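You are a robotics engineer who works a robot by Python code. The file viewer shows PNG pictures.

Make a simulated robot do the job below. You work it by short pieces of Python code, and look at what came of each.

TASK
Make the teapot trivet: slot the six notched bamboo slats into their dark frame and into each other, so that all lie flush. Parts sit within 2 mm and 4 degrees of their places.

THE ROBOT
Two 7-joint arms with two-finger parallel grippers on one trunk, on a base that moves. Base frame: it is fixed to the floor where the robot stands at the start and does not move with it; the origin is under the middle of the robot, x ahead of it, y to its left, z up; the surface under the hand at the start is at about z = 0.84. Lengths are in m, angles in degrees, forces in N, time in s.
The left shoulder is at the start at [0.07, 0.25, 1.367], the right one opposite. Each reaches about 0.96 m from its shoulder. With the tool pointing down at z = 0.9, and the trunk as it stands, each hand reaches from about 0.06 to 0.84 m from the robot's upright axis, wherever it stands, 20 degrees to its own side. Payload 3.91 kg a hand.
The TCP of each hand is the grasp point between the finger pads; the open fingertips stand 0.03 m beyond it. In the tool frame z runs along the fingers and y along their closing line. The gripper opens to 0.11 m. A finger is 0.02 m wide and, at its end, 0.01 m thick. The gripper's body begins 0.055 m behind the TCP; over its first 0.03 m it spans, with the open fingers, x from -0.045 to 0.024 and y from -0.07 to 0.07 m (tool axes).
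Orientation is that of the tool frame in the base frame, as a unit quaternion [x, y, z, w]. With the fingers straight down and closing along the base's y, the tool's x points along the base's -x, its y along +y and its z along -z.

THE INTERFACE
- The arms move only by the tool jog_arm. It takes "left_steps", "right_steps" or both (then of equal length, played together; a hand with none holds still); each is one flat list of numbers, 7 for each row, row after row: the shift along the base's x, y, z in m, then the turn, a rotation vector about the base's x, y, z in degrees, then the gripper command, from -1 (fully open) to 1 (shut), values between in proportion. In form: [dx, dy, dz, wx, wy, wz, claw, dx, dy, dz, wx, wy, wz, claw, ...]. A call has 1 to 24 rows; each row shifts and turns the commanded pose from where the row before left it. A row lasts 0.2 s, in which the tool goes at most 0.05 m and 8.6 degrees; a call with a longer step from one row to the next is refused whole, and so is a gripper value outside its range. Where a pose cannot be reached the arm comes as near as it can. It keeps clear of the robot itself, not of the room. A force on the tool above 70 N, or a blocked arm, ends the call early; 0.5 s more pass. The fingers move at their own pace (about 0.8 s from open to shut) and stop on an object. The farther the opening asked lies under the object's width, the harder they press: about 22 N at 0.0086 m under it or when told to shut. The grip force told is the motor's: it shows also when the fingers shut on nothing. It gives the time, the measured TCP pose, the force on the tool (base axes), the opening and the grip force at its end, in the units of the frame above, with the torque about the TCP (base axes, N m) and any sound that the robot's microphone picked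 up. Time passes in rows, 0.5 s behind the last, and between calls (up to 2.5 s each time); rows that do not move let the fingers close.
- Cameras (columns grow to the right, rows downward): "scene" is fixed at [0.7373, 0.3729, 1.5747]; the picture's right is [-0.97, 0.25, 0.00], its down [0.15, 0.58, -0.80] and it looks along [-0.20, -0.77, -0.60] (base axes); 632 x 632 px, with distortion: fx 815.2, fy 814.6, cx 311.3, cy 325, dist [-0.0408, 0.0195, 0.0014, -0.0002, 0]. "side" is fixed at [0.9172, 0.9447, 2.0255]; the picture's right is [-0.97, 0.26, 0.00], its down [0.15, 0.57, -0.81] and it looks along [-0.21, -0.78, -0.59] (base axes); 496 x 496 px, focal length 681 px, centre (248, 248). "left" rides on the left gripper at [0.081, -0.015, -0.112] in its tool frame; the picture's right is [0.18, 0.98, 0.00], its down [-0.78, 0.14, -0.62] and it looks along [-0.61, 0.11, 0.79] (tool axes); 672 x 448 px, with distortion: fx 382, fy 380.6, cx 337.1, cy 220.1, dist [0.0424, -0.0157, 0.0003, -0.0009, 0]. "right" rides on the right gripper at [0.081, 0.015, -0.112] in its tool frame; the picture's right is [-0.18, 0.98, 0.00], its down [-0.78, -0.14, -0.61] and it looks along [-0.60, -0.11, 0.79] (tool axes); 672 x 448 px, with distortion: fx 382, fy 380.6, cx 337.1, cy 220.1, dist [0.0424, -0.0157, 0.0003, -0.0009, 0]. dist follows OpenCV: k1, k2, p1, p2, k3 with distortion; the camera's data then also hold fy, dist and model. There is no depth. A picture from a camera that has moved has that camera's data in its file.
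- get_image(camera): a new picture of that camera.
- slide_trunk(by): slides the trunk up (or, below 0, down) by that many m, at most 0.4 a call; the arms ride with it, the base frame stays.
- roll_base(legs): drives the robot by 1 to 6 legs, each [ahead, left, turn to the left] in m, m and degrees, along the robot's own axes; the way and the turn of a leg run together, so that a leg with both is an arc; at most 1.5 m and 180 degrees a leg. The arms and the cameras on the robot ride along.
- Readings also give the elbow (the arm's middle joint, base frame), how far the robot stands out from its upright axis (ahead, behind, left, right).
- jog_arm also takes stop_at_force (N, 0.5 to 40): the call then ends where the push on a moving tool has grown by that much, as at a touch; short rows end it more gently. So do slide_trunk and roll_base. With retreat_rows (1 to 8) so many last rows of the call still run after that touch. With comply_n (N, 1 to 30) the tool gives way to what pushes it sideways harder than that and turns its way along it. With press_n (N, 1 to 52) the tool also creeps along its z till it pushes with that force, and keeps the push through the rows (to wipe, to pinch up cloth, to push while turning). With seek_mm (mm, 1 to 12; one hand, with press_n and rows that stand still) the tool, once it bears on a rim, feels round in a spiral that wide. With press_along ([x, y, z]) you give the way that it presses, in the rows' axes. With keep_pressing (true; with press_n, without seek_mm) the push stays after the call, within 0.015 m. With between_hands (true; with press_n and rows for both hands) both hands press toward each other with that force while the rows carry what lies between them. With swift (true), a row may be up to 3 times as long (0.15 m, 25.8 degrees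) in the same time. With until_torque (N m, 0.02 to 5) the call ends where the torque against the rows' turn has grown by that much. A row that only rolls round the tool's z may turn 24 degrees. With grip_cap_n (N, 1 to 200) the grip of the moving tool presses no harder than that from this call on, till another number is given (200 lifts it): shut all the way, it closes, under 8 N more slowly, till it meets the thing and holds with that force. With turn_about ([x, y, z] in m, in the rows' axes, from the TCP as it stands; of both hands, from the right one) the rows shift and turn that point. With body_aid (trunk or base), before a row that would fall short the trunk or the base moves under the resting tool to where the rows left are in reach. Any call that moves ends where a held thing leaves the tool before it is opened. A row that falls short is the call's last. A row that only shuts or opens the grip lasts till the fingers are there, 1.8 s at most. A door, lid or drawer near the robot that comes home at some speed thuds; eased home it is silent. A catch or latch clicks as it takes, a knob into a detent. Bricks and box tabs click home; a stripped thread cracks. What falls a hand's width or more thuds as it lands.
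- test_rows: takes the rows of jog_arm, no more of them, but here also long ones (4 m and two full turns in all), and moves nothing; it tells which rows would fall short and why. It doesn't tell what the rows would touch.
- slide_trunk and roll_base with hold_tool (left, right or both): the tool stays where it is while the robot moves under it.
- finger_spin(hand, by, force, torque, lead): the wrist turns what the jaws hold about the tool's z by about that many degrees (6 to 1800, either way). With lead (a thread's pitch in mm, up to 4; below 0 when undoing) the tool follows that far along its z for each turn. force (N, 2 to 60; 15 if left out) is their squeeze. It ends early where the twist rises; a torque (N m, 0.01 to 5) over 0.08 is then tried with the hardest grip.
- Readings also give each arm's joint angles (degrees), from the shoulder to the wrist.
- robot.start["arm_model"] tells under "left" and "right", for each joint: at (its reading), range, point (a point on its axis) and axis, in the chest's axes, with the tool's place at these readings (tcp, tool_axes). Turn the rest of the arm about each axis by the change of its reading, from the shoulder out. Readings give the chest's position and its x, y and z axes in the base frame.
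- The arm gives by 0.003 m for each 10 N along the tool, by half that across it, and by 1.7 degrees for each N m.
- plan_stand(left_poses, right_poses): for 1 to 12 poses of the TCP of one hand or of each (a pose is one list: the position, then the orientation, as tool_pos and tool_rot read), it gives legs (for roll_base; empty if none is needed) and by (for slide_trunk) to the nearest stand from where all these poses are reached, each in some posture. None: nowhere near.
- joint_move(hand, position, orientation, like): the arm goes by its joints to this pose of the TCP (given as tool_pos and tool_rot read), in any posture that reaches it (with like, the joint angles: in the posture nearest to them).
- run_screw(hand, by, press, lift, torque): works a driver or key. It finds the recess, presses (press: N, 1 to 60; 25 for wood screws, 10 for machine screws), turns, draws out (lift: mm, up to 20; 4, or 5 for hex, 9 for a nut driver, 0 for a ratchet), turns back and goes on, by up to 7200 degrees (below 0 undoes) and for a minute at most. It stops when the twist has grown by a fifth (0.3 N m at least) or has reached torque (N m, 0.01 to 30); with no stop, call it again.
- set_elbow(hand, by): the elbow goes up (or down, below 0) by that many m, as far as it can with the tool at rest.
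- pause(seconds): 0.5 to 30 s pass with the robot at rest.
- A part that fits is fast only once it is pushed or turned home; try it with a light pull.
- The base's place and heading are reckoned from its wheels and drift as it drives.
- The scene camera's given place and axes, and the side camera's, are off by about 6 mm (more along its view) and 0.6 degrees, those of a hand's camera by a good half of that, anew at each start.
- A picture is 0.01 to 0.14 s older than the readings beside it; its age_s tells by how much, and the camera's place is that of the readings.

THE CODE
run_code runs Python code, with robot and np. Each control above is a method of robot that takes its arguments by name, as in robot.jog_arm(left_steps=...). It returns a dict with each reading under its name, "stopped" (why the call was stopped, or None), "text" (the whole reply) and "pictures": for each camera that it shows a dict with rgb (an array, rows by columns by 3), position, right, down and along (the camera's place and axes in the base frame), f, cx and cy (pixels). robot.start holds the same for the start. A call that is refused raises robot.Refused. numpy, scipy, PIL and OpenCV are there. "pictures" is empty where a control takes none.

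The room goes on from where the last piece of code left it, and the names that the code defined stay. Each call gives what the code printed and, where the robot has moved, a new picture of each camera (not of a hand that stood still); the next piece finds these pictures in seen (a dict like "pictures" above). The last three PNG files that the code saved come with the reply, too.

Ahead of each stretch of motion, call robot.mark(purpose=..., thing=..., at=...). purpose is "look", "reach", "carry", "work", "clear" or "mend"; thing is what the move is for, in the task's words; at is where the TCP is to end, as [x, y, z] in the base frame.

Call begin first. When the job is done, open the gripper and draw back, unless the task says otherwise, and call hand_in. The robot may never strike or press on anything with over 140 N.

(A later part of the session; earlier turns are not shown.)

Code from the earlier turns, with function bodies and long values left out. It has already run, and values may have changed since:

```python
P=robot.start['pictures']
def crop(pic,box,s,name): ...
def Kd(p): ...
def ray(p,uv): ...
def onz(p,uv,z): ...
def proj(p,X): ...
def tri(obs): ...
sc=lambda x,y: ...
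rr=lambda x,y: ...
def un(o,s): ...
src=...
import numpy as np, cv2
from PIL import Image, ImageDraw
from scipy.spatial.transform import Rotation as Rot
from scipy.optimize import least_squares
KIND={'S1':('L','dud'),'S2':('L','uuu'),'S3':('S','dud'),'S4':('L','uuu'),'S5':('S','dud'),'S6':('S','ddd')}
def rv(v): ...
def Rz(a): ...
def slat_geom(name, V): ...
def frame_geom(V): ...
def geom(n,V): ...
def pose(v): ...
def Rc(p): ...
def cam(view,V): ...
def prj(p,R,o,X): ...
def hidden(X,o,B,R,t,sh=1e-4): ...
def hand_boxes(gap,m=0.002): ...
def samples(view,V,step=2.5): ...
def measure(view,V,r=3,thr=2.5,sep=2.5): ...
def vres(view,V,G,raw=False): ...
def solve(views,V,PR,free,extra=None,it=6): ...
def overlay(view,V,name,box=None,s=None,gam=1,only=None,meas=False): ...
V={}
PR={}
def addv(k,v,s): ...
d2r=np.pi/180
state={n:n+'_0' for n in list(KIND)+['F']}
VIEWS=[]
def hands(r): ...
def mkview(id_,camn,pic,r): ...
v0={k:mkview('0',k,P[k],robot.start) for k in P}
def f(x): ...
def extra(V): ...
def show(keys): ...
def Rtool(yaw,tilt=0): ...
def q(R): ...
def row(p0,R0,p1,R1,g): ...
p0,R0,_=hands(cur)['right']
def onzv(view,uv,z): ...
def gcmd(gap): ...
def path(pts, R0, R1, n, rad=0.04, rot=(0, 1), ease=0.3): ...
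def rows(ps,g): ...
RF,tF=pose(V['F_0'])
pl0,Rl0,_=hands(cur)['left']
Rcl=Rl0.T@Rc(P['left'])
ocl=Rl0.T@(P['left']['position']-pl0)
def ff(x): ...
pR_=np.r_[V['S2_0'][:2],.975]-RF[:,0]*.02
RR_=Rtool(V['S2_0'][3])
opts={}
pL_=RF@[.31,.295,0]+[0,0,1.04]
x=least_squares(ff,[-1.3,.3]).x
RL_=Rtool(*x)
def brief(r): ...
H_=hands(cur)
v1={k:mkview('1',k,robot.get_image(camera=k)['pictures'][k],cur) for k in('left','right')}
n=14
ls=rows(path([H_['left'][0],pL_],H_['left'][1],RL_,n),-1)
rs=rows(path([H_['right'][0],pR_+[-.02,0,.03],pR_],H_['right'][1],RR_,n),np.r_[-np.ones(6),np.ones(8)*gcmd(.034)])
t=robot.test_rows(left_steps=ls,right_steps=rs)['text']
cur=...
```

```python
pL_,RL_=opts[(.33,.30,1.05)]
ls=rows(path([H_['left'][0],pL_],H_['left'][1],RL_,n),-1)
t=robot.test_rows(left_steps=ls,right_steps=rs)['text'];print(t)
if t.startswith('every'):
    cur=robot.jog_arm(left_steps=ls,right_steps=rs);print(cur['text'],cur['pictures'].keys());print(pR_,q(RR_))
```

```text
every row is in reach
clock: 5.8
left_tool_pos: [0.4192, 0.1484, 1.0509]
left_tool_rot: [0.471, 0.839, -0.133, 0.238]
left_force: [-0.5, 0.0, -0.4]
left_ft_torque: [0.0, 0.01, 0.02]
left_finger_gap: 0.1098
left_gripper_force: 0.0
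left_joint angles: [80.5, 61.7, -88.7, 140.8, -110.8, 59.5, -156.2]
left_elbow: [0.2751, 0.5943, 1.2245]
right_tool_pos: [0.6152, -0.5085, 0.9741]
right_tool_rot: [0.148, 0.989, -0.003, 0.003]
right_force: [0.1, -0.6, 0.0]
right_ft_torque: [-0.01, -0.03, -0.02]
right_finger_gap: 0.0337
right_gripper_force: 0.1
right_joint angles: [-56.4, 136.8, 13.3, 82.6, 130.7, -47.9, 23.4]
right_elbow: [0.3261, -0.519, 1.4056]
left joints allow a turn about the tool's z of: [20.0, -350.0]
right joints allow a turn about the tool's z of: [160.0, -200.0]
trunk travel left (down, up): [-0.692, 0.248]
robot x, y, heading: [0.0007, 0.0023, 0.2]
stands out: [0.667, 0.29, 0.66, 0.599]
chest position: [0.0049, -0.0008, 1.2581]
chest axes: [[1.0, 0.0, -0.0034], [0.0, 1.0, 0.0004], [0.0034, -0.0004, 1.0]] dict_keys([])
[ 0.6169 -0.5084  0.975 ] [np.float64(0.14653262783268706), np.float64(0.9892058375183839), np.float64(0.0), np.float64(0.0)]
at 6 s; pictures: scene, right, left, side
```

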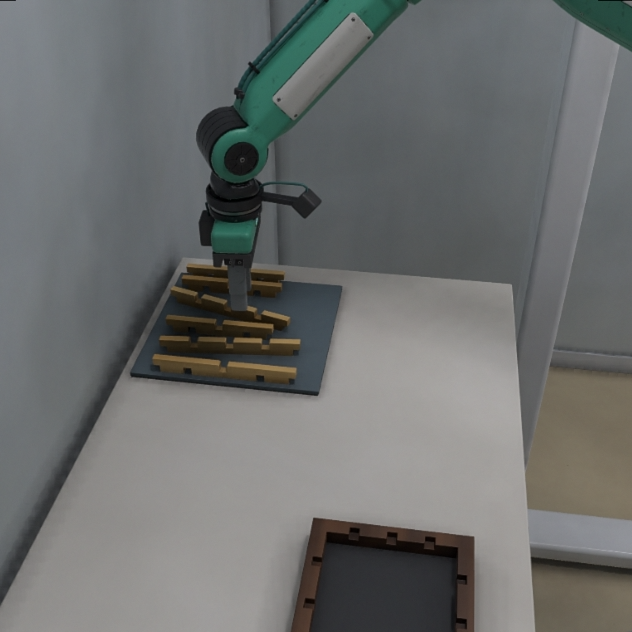

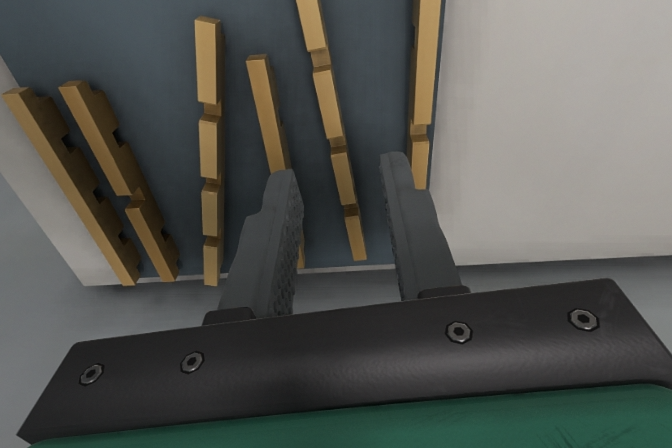

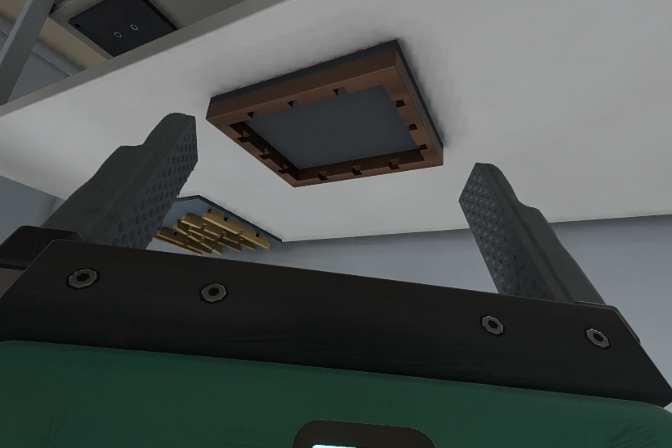

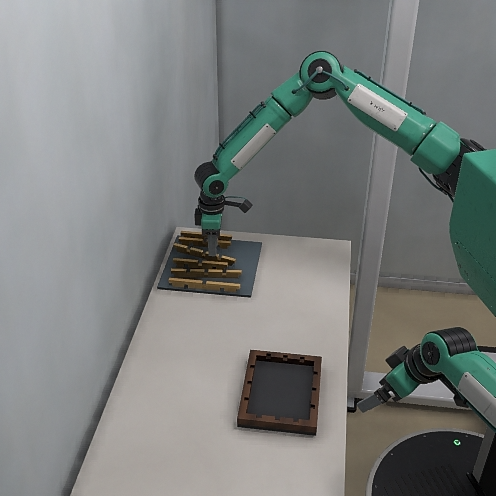

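```python
DS=np.array([.0007]*3+[.12*d2r]*3)
def mkview(id_,camn,pic,r):
    v=dict(id=id_+camn,cam=camn,pic=pic,objs=dict(state),hands=hands(r))
    if camn in('left','right'):
        v['tcp']=v['hands'][camn][0]; addv('d_'+v['id'],np.zeros(6),DS)
    VIEWS.append(v); return v
for k in V:
    if k.startswith('d_'): PR[k]=(np.zeros(6),DS)
v2={k:mkview('2',k,seen[k],cur) for k in('left','right')}
def lock(v,free=None,rs=(8,5,3,1.5),ex=None):
    for r_ in rs:
        v['c']=max(.4,r_/3);measure(v,V,r=r_,sep=max(2.5,r_));sd=solve([v],V,PR,free or ['d_'+v['id']],ex,it=10)
    v['c']=.4;return sd
def stat(vs):
    for v in vs: print(v['id'],{n:(len(e),round(float(np.median(np.abs(e))),2)) for n,e in vres(v,V,{},True).items()})
for v in list(v1.values())+list(v2.values()):
    PR['d_'+v['id']]=(np.zeros(6),DS*5);lock(v);PR['d_'+v['id']]=(np.zeros(6),DS)
for r_ in (2.5,1.5,1.5):
    for v in VIEWS: measure(v,V,r=r_)
    SD=solve(VIEWS,V,PR,list(V),extra,it=10)
show(V);stat(VIEWS)
overlay(v2['right'],V,'a.png',only=KIND);overlay(v2['left'],V,'b.png',only='F',gam=.6);crop(seen['right'],(180,0,460,230),5,'c.png')
for v in VIEWS:
    if v['cam'] in('left','right'):
        p_,R_,_=v['hands'][v['cam']];print(v['id'],R_.T@(v['pic']['position']-p_),np.degrees(Rot.from_matrix(R_.T@Rc(v['pic'])).as_rotvec()))
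```

```text
LL [194.1] +- [0.35]
LS [154.64] +- [0.29]
pL [49.89] +- [0.09]
pS [39.86] +- [0.08]
t [9.93] +- [0.03]
H [21.7] +- [0.08]
w [11.4] +- [0.05]
e [9.37] +- [0.08]
ht [10.34] +- [0.08]
du [11.04] +- [0.07]
dd [10.41] +- [0.07]
Fa [138.19] +- [0.27]
Fb [178.04] +- [0.34]
FW [16.64] +- [0.04]
FH [18.62] +- [0.11]
Fw [11.4] +- [0.06]
Fe [9.53] +- [0.04]
Fd [8.7] +- [0.07]
FT [28.24] +- [0.14]
cam_scene [-1.15  1.83  0.78 -3.56 -7.52  1.56] +- [1.37 1.34 2.36 0.63 1.63 1.1 ]
b_scene [110.04] +- [14.94]
cam_side [ 2.76  0.54 -9.04  7.09  6.22  1.63] +- [3.27 2.69 3.64 1.4  2.07 1.79]
b_side [97.47] +- [35.26]
cam_left [ 5.51  9.96  1.61 -0.1  -3.31  2.79] +- [1.14 1.6  1.46 1.32 1.79 1.57]
b_left [146.31] +- [20.52]
cam_right [ 5.25  1.24 -4.38  2.67 -0.01  4.34] +- [1.4  1.45 1.73 1.57 1.64 1.81]
b_right [68.32] +- [16.59]
S1_0 [ 653.27 -465.27  879.83 -405.09   -0.      0.01] +- [1.13 1.21 1.78 1.87 0.1  0.1 ]
S2_0 [ 637.17 -513.57  879.81 -297.99   -0.      0.  ] +- [1.18 1.25 1.78 1.75 0.1  0.1 ]
S3_0 [ 644.98 -558.83  879.84 -402.38    0.      0.01] +- [1.24 1.29 1.78 1.79 0.1  0.1 ]
S4_0 [ 624.02 -600.46  879.81 -671.68   -0.     -0.02] +- [1.28 1.33 1.78 1.76 0.1  0.1 ]
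S5_0 [ 610.44 -657.17  879.83 -400.08    0.     -0.  ] +- [1.34 1.39 1.78 1.82 0.1  0.1 ]
S6_0 [ 599.17 -688.05  879.85 -399.21   -0.      0.  ] +- [1.38 1.42 1.78 1.84 0.1  0.1 ]
F_0 [ 563.71  -53.24  880.2  -401.7    -0.     -0.01] +- [0.84 1.08 1.78 1.7  0.1  0.1 ]
d_0right [ 0.65 -0.59 -0.77  0.49 -0.79  1.18] +- [0.53 0.53 0.51 1.43 1.48 1.27]
d_0left [ 1.06  0.01  0.02 -0.77 -0.76  0.4 ] +- [0.51 0.53 0.45 1.51 1.44 1.26]
d_1left [-0.54  0.14  0.04  0.01  1.18 -1.17] +- [0.51 0.52 0.46 1.4  1.34 1.23]
d_1right [ 0.16 -0.74  0.52  0.68 -2.34 -0.83] +- [0.51 0.52 0.47 1.51 1.64 1.33]
d_2left [ 0.14  0.29  0.22  0.05 -0.38 -0.09] +- [0.65 0.64 0.51 1.36 1.36 1.33]
d_2right [-0.31  1.95  0.3   0.1   3.14 -1.08] +- [0.59 0.58 0.51 1.4  1.49 1.26]
0scene {'S1': (149, 0.11), 'S2': (130, 0.11), 'S3': (90, 0.08), 'S4': (116, 0.06), 'S5': (104, 0.08), 'S6': (81, 0.13), 'F': (310, 0.08)}
0right {'S1': (68, 0.1), 'S2': (67, 0.08), 'S3': (61, 0.05), 'S4': (108, 0.07), 'S5': (46, 0.08), 'S6': (78, 0.07), 'F': (2, 0.06)}
0left {'F': (549, 0.08)}
0side {'S1': (1, 0.39), 'S2': (15, 0.1), 'S3': (4, 0.21), 'S4': (11, 0.08), 'S5': (7, 0.14), 'F': (206, 0.11)}
1left {'F': (681, 0.09)}
1right {'S1': (4, 0.15), 'S2': (51, 0.1), 'S3': (24, 0.07), 'S4': (66, 0.06), 'S5': (27, 0.08), 'S6': (35, 0.09)}
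2left {'F': (592, 0.07)}
2right {'S1': (186, 0.14), 'S2': (176, 0.1), 'S3': (134, 0.1), 'S4': (210, 0.12), 'S5': (255, 0.11), 'S6': (279, 0.07)}
0right [ 0.0813  0.015  -0.1141] [-27.4926 -33.1385  96.3353]
0left [ 0.082  -0.0141 -0.1116] [-31.5937 -26.3927  76.6245]
1left [ 0.0807 -0.0146 -0.1132] [-31.5802 -26.4083  76.477 ]
1right [ 0.0817  0.0156 -0.1118] [-27.6024 -33.1416  96.2843]
2left [ 0.0814 -0.0146 -0.1118] [-31.5161 -26.4166  76.6617]
2right [ 0.0804  0.0144 -0.1124] [-27.5105 -33.0798  96.2176]
at 6 s; pictures: a.png, b.png, c.png
```

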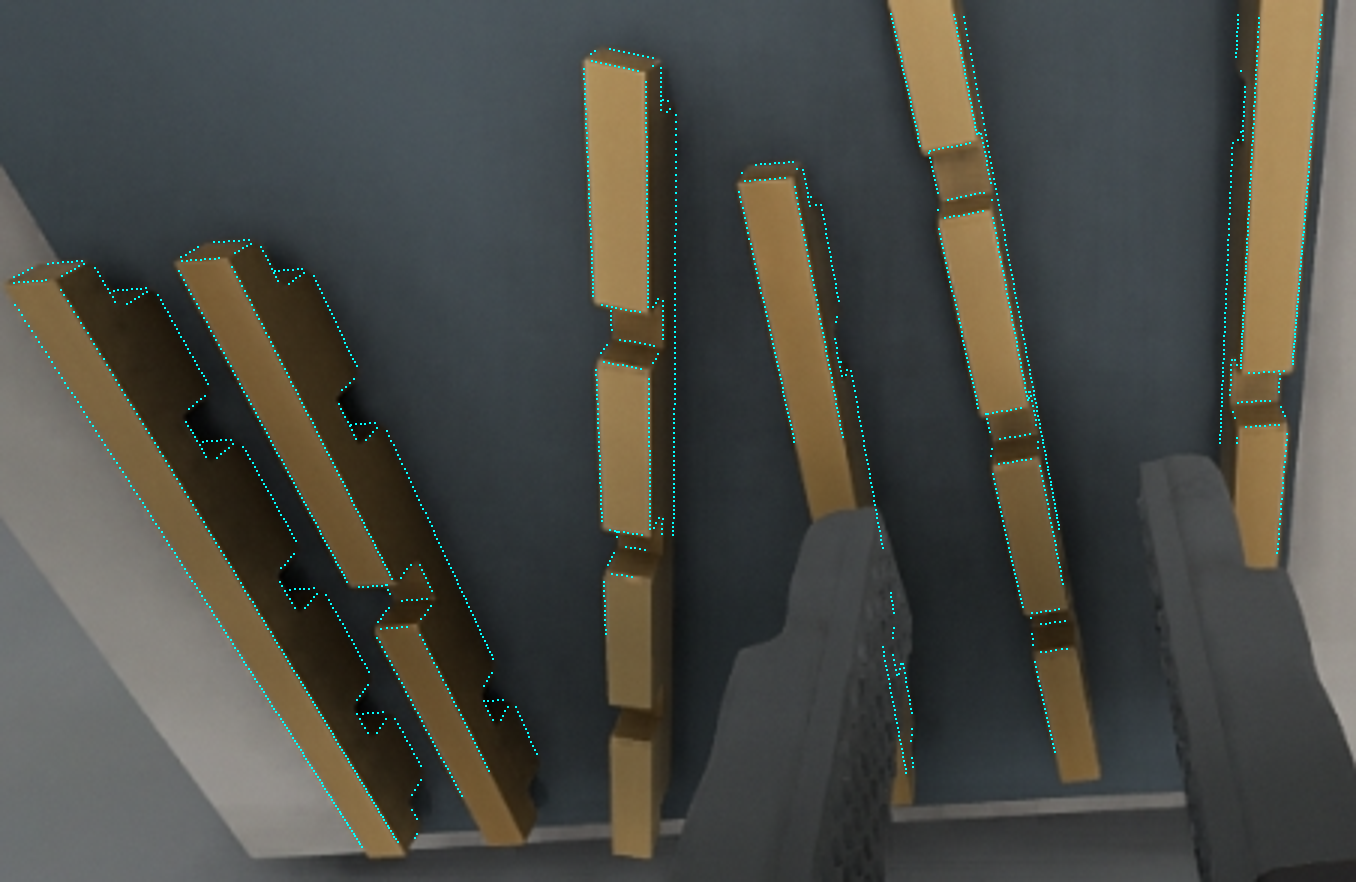

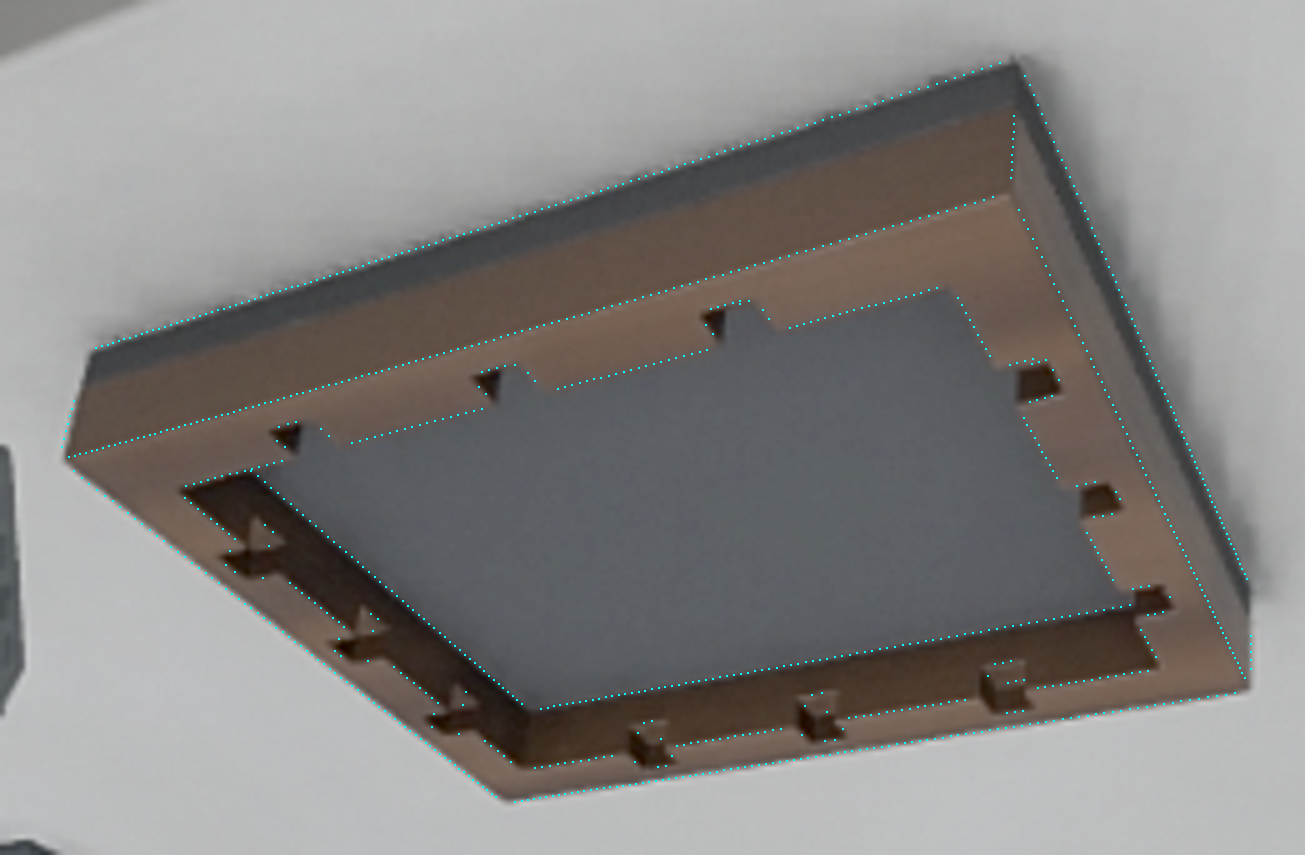

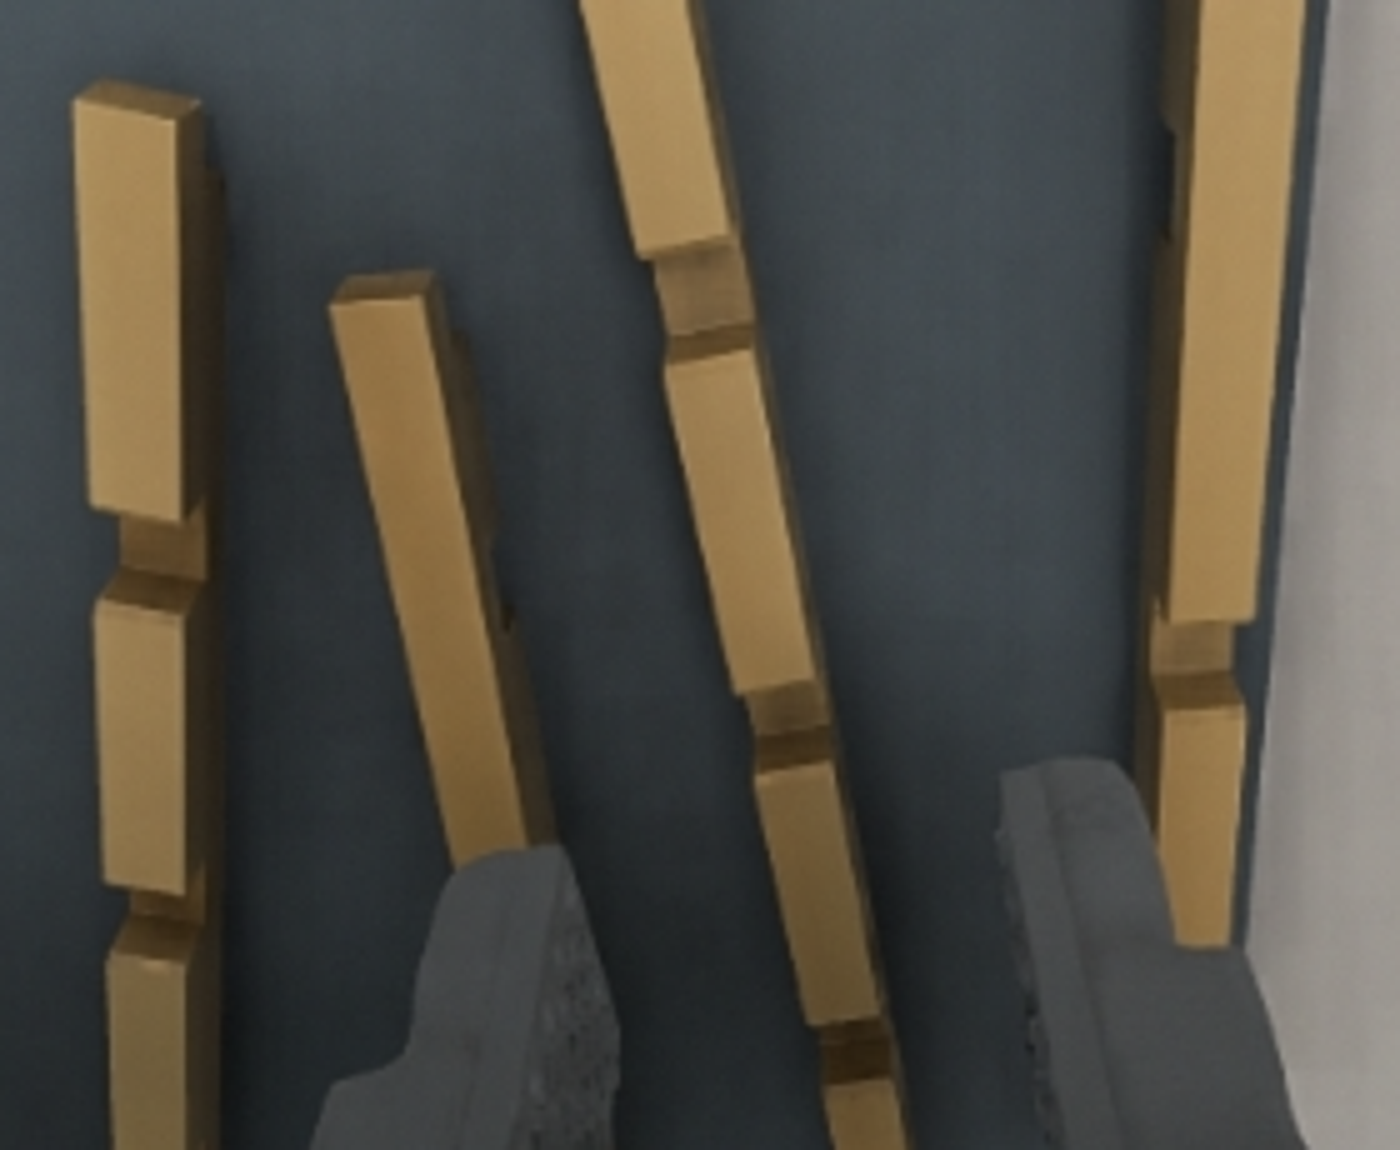

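```python
def fingers_overlay(v,side,name,box,s,VV=None,gam=.7):
    VV=VV or V;R,o=cam(v,VV);tp,tR,gap=v['hands'][side]
    if v['cam']==side:
        d=VV['d_'+v['id']];tp=tp+d[:3];tR=rv(d[3:])@tR
    im=Image.fromarray((255*(v['pic']['rgb']/255.)**gam).astype(np.uint8)).crop(box);im=im.resize((im.width*s,im.height*s),Image.BICUBIC);d=ImageDraw.Draw(im)
    for sg in(-1,1):
        y=sg*gap/2;y2=y+sg*.01
        for L in ([(-.01,y,-.03),(-.01,y,.03),(.01,y,.03),(.01,y,-.03)],[(.01,y,.03),(.01,y2,.03),(.01,y2,0)],[(.01,y2,.03),(-.01,y2,.03),(-.01,y2,0)]):
            u=(prj(v['pic'],R,o,np.array(L)@tR.T+tp)-box[:2]+.5)*s-.5;d.line([tuple(a) for a in u],fill=(0,255,255))
    im.save(name)
v2['scene']=dict(id='2scene',cam='scene',pic=seen['scene'],objs=dict(state),hands=hands(cur))
fingers_overlay(v2['right'],'right','a.png',(210,130,470,320),6)
fingers_overlay(v1['right'],'right','b.png',(110,110,600,330),3)
fingers_overlay(v2['scene'],'right','c.png',(195,230,285,325),12)
```

```text
at 6 s; pictures: a.png, b.png, c.png
```

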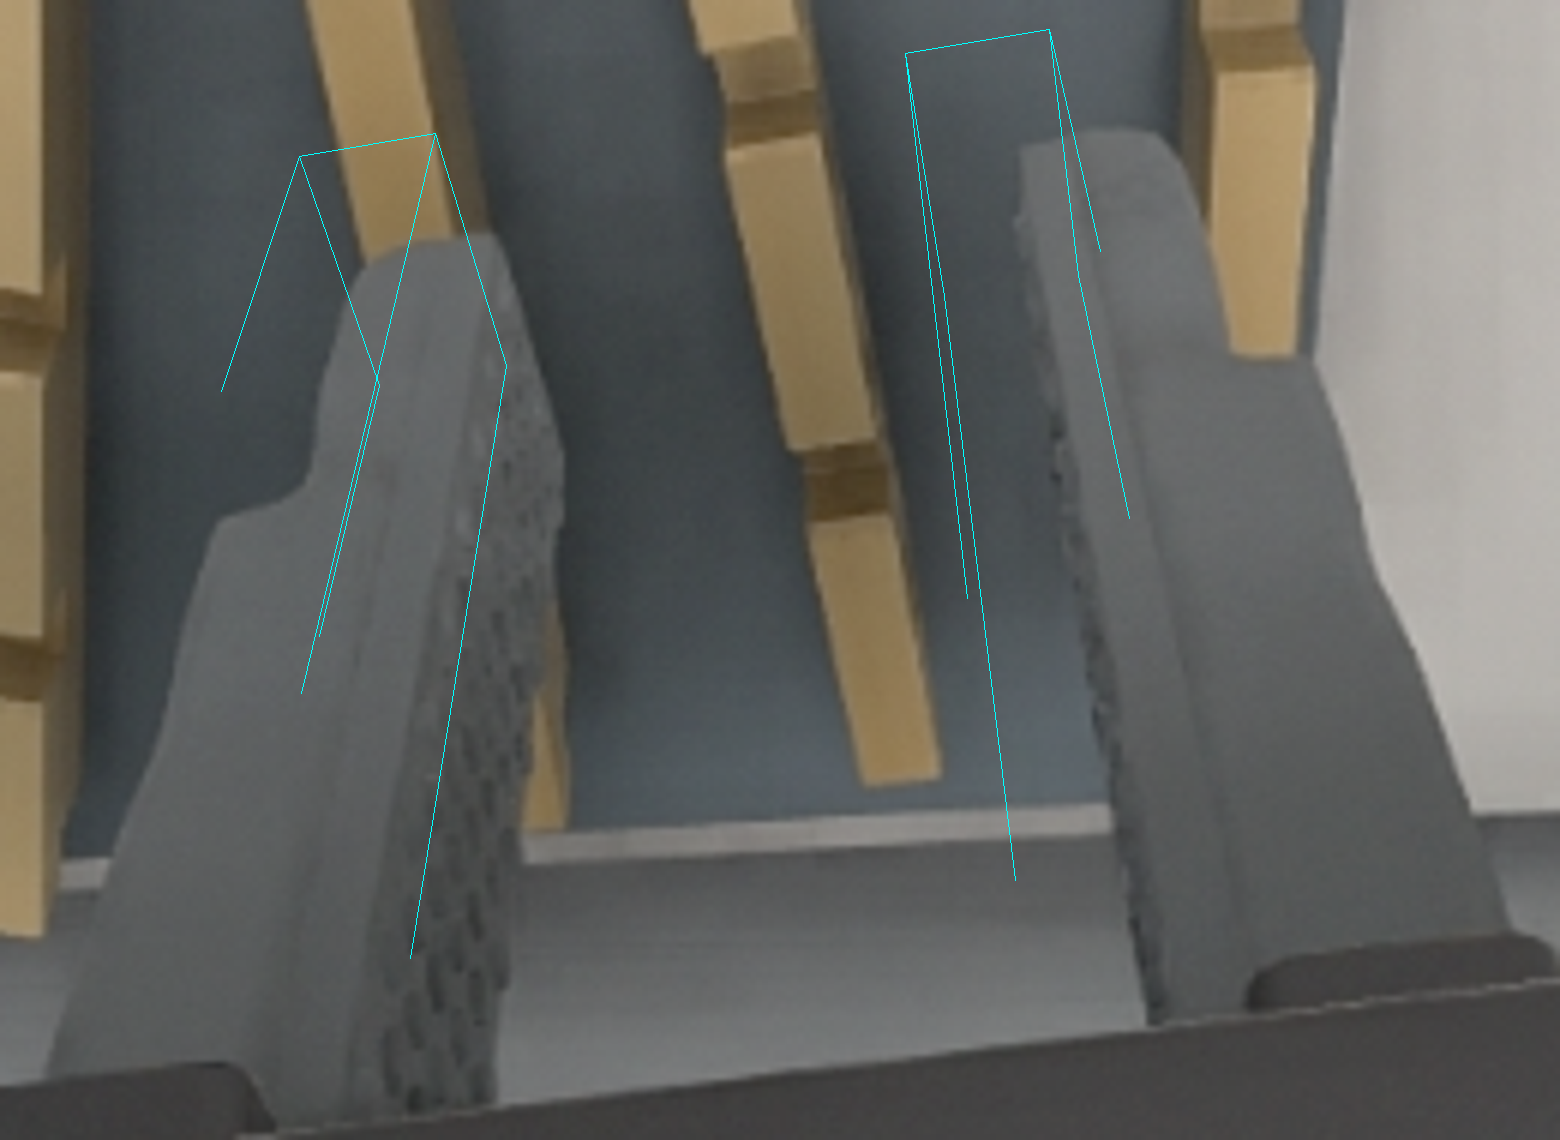

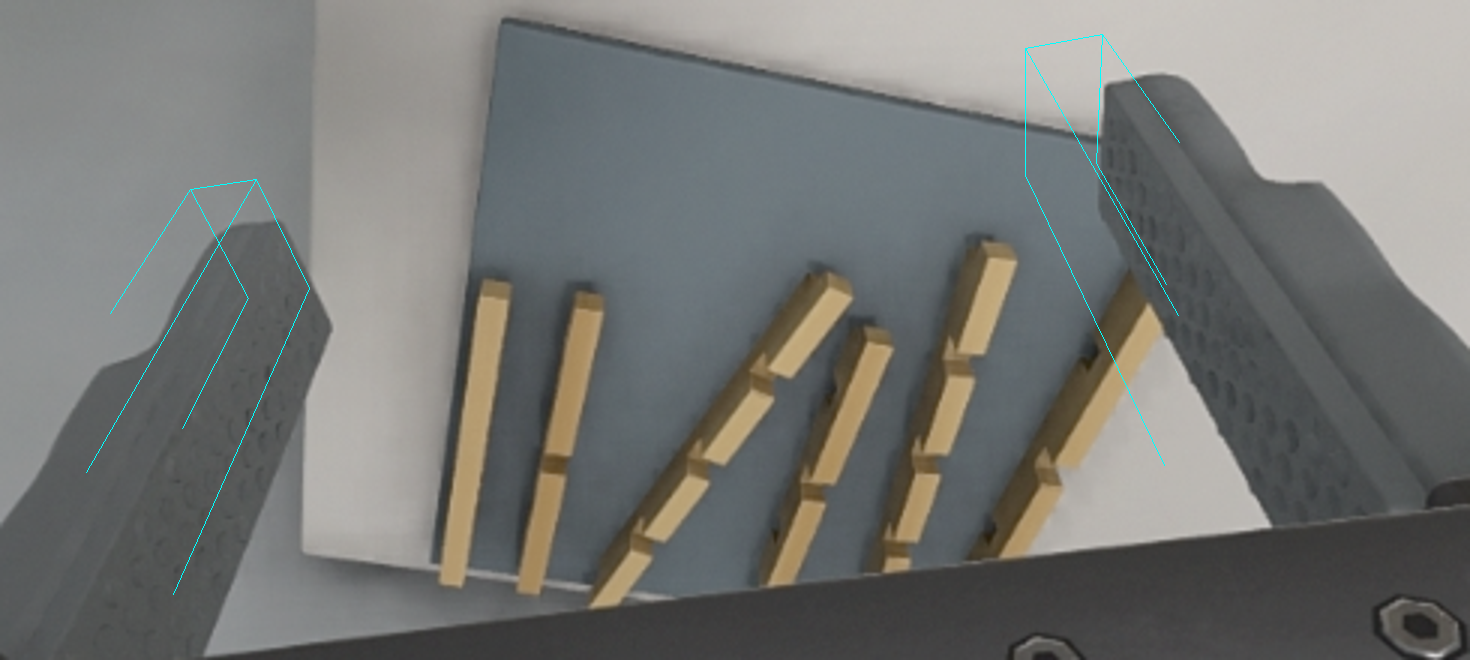

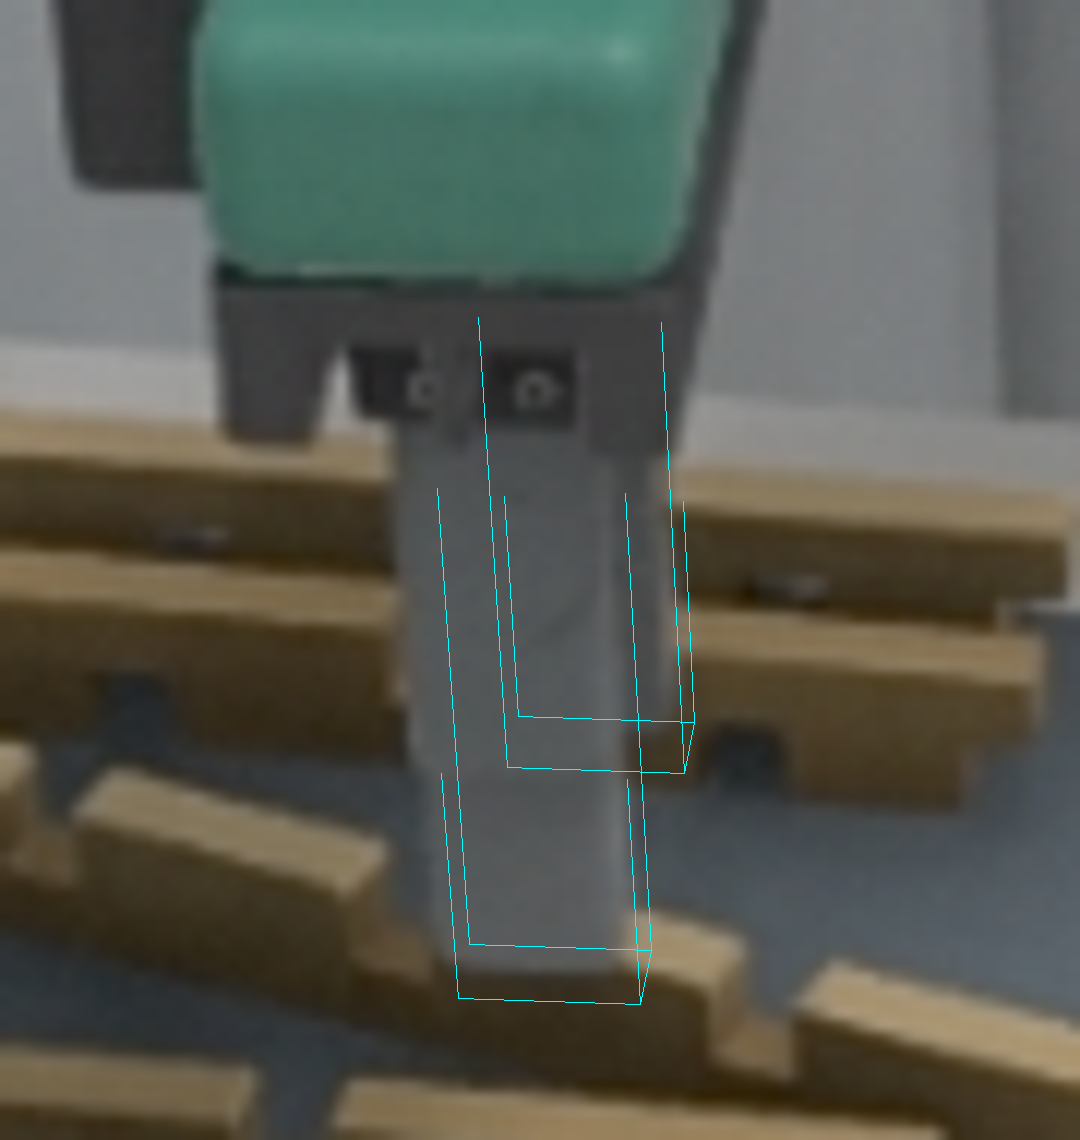

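```python
AM=robot.start['arm_model']
def joint_axes(r,side):
    m=AM[side];dq=np.radians(np.array(r[side+'_joint angles'])-m['at']);C=np.array(r['chest axes']).T;c=np.array(r['chest position'])
    R=np.eye(3);t=np.zeros(3);A=[];Pp=[]
    for a,p,d in zip(m['axis'],m['point'],dq):
        a=R@np.array(a)/np.linalg.norm(a);p=R@np.array(p)+t;A.append(C@a);Pp.append(C@p+c)
        Q=rv(a*d);R=Q@R;t=Q@(t-p)+p
    return np.array(A),np.array(Pp),C@(R@m['tcp']+t)+c
NOM={s:(np.array([.081,.015*(1 if s=='right' else -1),-.112]),Rot.from_matrix([v['hands'][s][1].T@Rc(v['pic']) for v in VIEWS if v['cam']==s]).mean().as_matrix()) for s in('left','right')}
def kinJ(r,s,tp):
    A,Pp,_=joint_axes(r,s);J=np.zeros((6,13));J[:3,:7]=np.cross(A,tp-Pp).T;J[3:,:7]=A.T;J[:3,7:10]=np.eye(3);J[:3,10:]=np.cross(np.eye(3),tp-Pp[1]).T;J[3:,10:]=np.eye(3);return J
def prep(v,r):
    s=v['cam'];v['r']=r
    if s not in NOM: return
    o,Rm=NOM[s];tp,tR,_=v['hands'][s];R2=Rc(v['pic'])@Rm.T
    v['tR']=Rot.from_matrix([tR,R2]).mean().as_matrix();v['tcp']=(tp+v['pic']['position']-R2@o)/2;v['J']=kinJ(r,s,v['tcp'])
def tool(v,V):
    d=V['d_'+v['id']]+v['J']@V['k_'+v['cam']];return rv(d[3:])@v['tR'],v['tcp']+d[:3]
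def mount(s,V):
    o,R=NOM[s];m=V['cam_'+s];return R@rv(m[3:]),o+R@m[:3]
def cam(v,V):
    if v['cam'] in NOM:
        R,t=tool(v,V);Rm,o=mount(v['cam'],V);return R@Rm,t+R@o
    p=v['pic'];R=v.setdefault('R0',Rc(p));m=V['cam_'+v['cam']];return R@rv(m[3:]),p['position']+R@m[:3]
s2=src[src.index('def solve'):src.index('def overlay')].replace("'d_'+v['id'])","'d_'+v['id'],'k_'+v['cam'])");exec(s2)
def mkview(id_,camn,pic,r,keep=True):
    v=dict(id=id_+camn,cam=camn,pic=pic,objs=dict(state),hands=hands(r));prep(v,r)
    if camn in NOM: addv('d_'+v['id'],np.zeros(6),DS)
    if keep: VIEWS.append(v)
    return v
r1={'left_joint angles':[86.7,12.9,-87.3,101.4,-92.8,92.6,-91.7],'right_joint angles':[0.1,127.4,-29.4,114.3,119.6,-52.7,4.0],'chest position':[0.0031,-0.0023,1.2562],'chest axes':[[1.0,0.0,-0.0028],[0.0,1.0,0.0016],[0.0028,-0.0016,1.0]]}
for vs,r in((v0,robot.start),(v1,r1),(v2,cur)):
    for v in vs.values(): prep(v,r)
    print([joint_axes(r,s)[2]-vs[s]['tcp'] for s in NOM])
DS=np.array([.0005]*3+[.08*d2r]*3)
for k in V:
    if k.startswith('d_'): PR[k]=(np.zeros(6),DS)
for s in NOM: addv('k_'+s,np.zeros(13),np.array([.15*d2r]*7+[.0015]*3+[.1*d2r]*3))
a=un((210,130),6);b=un((110,110),3)
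FT={'right':[(1,-1,.0337,a(497,233)),(-1,-1,.0337,a(565,455)),(1,1,.0337,a(1021,146)),(1,-1,.11,b(283,222)),(-1,-1,.11,b(332,326)),(1,1,.11,b(1105,85)),(-1,1,.11,b(1099,212))],
    'left':[(1,-1,.11,np.array([195.,116.5])),(-1,-1,.11,np.array([198.,160])),(1,1,.11,np.array([474.5,163])),(-1,1,.11,np.array([458.5,200]))]}
addv('tip',[.01,0,.03],np.array([.0005,.0004,.0004]))
def tipres(V):
    r=[]
    for s,o in FT.items():
        X=np.array([(sx*V['tip'][0],sy*(g/2+V['tip'][1]),V['tip'][2]) for sx,sy,g,_ in o]);r.append((prj(P[s],*mount(s,V),X)-[a[3] for a in o]).ravel())
    return np.concatenate(r)
def extra(V): return np.r_[[(V[n+'_0'][2]-V['S1_0'][2])/.00005 for n in KIND],tipres(V)/.7]
for v in VIEWS: v['c']=5
SD=solve(VIEWS,V,PR,list(V),extra,it=15)
for v in VIEWS: v['c']=.4
for r_ in (2.5,1.5,1.5):
    for v in VIEWS: measure(v,V,r=r_)
    SD=solve(VIEWS,V,PR,list(V),extra,it=10)
show(V);stat(VIEWS);print(tipres(V))
fingers_overlay(v2['right'],'right','a.png',(210,130,470,320),6)
fingers_overlay(v1['left'],'left','b.png',(100,90,590,310),3)
fingers_overlay(v2['scene'],'right','c.png',(195,230,285,325),12)
```

```text
[array([-0.0036,  0.0019,  0.0023]), array([-0.0043,  0.0031,  0.0031])]
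[array([-0.0054,  0.0011,  0.0017]), array([-0.0045,  0.0024,  0.0032])]
[array([-0.0026,  0.0007,  0.003 ]), array([-0.0023,  0.0031,  0.0053])]
LL [194.16] +- [0.33]
LS [154.61] +- [0.27]
pL [49.92] +- [0.09]
pS [39.89] +- [0.08]
t [9.94] +- [0.03]
H [21.74] +- [0.07]
w [11.42] +- [0.05]
e [9.35] +- [0.08]
ht [10.33] +- [0.08]
du [11.08] +- [0.07]
dd [10.43] +- [0.07]
Fa [138.3] +- [0.24]
Fb [178.17] +- [0.3]
FW [16.65] +- [0.04]
FH [18.61] +- [0.1]
Fw [11.41] +- [0.05]
Fe [9.54] +- [0.04]
Fd [8.68] +- [0.07]
FT [28.25] +- [0.13]
cam_scene [ -0.16   6.82   4.72  -4.35 -10.59  -1.45] +- [1.69 1.46 1.97 0.58 1.64 1.25]
b_scene [108.86] +- [14.74]
cam_side [ 4.4   3.59 -7.08  5.58  4.08 -1.54] +- [3.37 2.72 3.37 1.37 2.1  1.89]
b_side [77.78] +- [34.38]
cam_left [ 1.    1.69  5.93  0.72 -2.67  0.85] +- [0.41 0.4  0.65 1.83 2.28 1.68]
b_left [139.26] +- [18.12]
cam_right [-0.76 -5.21  3.22  4.97 -1.9   1.18] +- [0.42 0.46 0.76 2.41 2.36 1.93]
b_right [63.92] +- [15.12]
S1_0 [ 655.53 -465.25  872.46 -399.5    -0.      0.  ] +- [1.49 1.44 1.37 2.07 0.1  0.1 ]
S2_0 [ 639.63 -513.62  872.44 -292.57   -0.     -0.  ] +- [1.53 1.45 1.37 2.   0.1  0.1 ]
S3_0 [ 647.63 -558.82  872.47 -397.31    0.      0.01] +- [1.59 1.49 1.37 2.04 0.1  0.1 ]
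S4_0 [ 626.91 -600.56  872.44 -666.67   -0.     -0.01] +- [1.63 1.5  1.37 2.02 0.1  0.1 ]
S5_0 [ 613.6  -657.26  872.45 -395.38    0.     -0.  ] +- [1.7  1.53 1.37 2.07 0.1  0.1 ]
S6_0 [ 602.5  -688.16  872.46 -394.52   -0.      0.  ] +- [1.74 1.55 1.37 2.08 0.1  0.1 ]
F_0 [ 564.14  -53.64  872.9  -397.41   -0.     -0.  ] +- [1.22 1.35 1.35 1.94 0.1  0.1 ]
d_0right [ 0.14 -0.3  -0.26  1.15 -0.13  0.54] +- [0.37 0.39 0.39 1.05 1.07 0.95]
d_0left [ 0.54  0.27 -0.32  0.22 -0.29  0.33] +- [0.37 0.39 0.35 1.13 1.11 0.91]
d_1left [-0.5   0.24  0.32  0.32  0.92 -0.12] +- [0.35 0.37 0.34 1.1  1.07 0.89]
d_1right [-0.21 -0.05  0.27  1.09 -1.35 -0.1 ] +- [0.37 0.38 0.36 1.08 1.12 0.98]
d_2left [ 0.22 -0.19  0.1  -0.67 -0.35 -0.59] +- [0.43 0.45 0.4  1.28 1.26 1.  ]
d_2right [ 0.43  0.55  0.15 -1.75  1.92 -0.55] +- [0.41 0.45 0.43 1.19 1.13 1.09]
k_left [ 1.89  2.55  0.72  0.64  0.97  0.5  -0.93  2.32  2.84  0.94  0.5   0.11  1.26] +- [2.12 2.07 1.69 1.94 1.99 1.91 2.2  1.22 1.23 1.21 1.43 1.61 1.59]
k_right [3.46 1.83 2.37 2.35 2.39 0.09 0.56 3.26 1.8  1.43 1.56 0.15 2.37] +- [2.01 1.16 1.66 2.07 2.11 2.32 2.23 1.27 1.25 1.22 1.54 1.58 1.6 ]
tip [ 9.46  0.72 29.81] +- [0.1  0.19 0.39]
0scene {'S1': (149, 0.1), 'S2': (130, 0.11), 'S3': (92, 0.08), 'S4': (115, 0.06), 'S5': (104, 0.08), 'S6': (81, 0.13), 'F': (311, 0.08)}
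0right {'S1': (98, 0.09), 'S2': (77, 0.07), 'S3': (67, 0.05), 'S4': (112, 0.07), 'S5': (46, 0.07), 'S6': (91, 0.08), 'F': (2, 0.05)}
0left {'F': (551, 0.08)}
0side {'S1': (1, 0.37), 'S2': (15, 0.1), 'S3': (4, 0.21), 'S4': (11, 0.06), 'S5': (7, 0.15), 'F': (227, 0.11)}
1left {'F': (756, 0.09)}
1right {'S1': (30, 0.09), 'S2': (64, 0.09), 'S3': (42, 0.08), 'S4': (87, 0.06), 'S5': (33, 0.08), 'S6': (44, 0.08)}
2left {'S1': (17, 0.1), 'S2': (14, 0.18), 'S3': (5, 0.14), 'S4': (7, 0.12), 'S5': (5, 0.08), 'F': (591, 0.07)}
2right {'S1': (191, 0.14), 'S2': (174, 0.1), 'S3': (162, 0.11), 'S4': (207, 0.13), 'S5': (260, 0.11), 'S6': (287, 0.07)}
[ 0.4556  0.1739  0.0776  0.3062 -0.8927  0.6495 -0.2599 -0.7863  0.1742 -0.0686  0.0669  0.1025  0.1675 -0.7734  0.0726 -0.0493 -0.4386  0.1959  0.552
 -0.3353 -0.6409 -0.0057]
at 6 s; pictures: a.png, b.png, c.png
```

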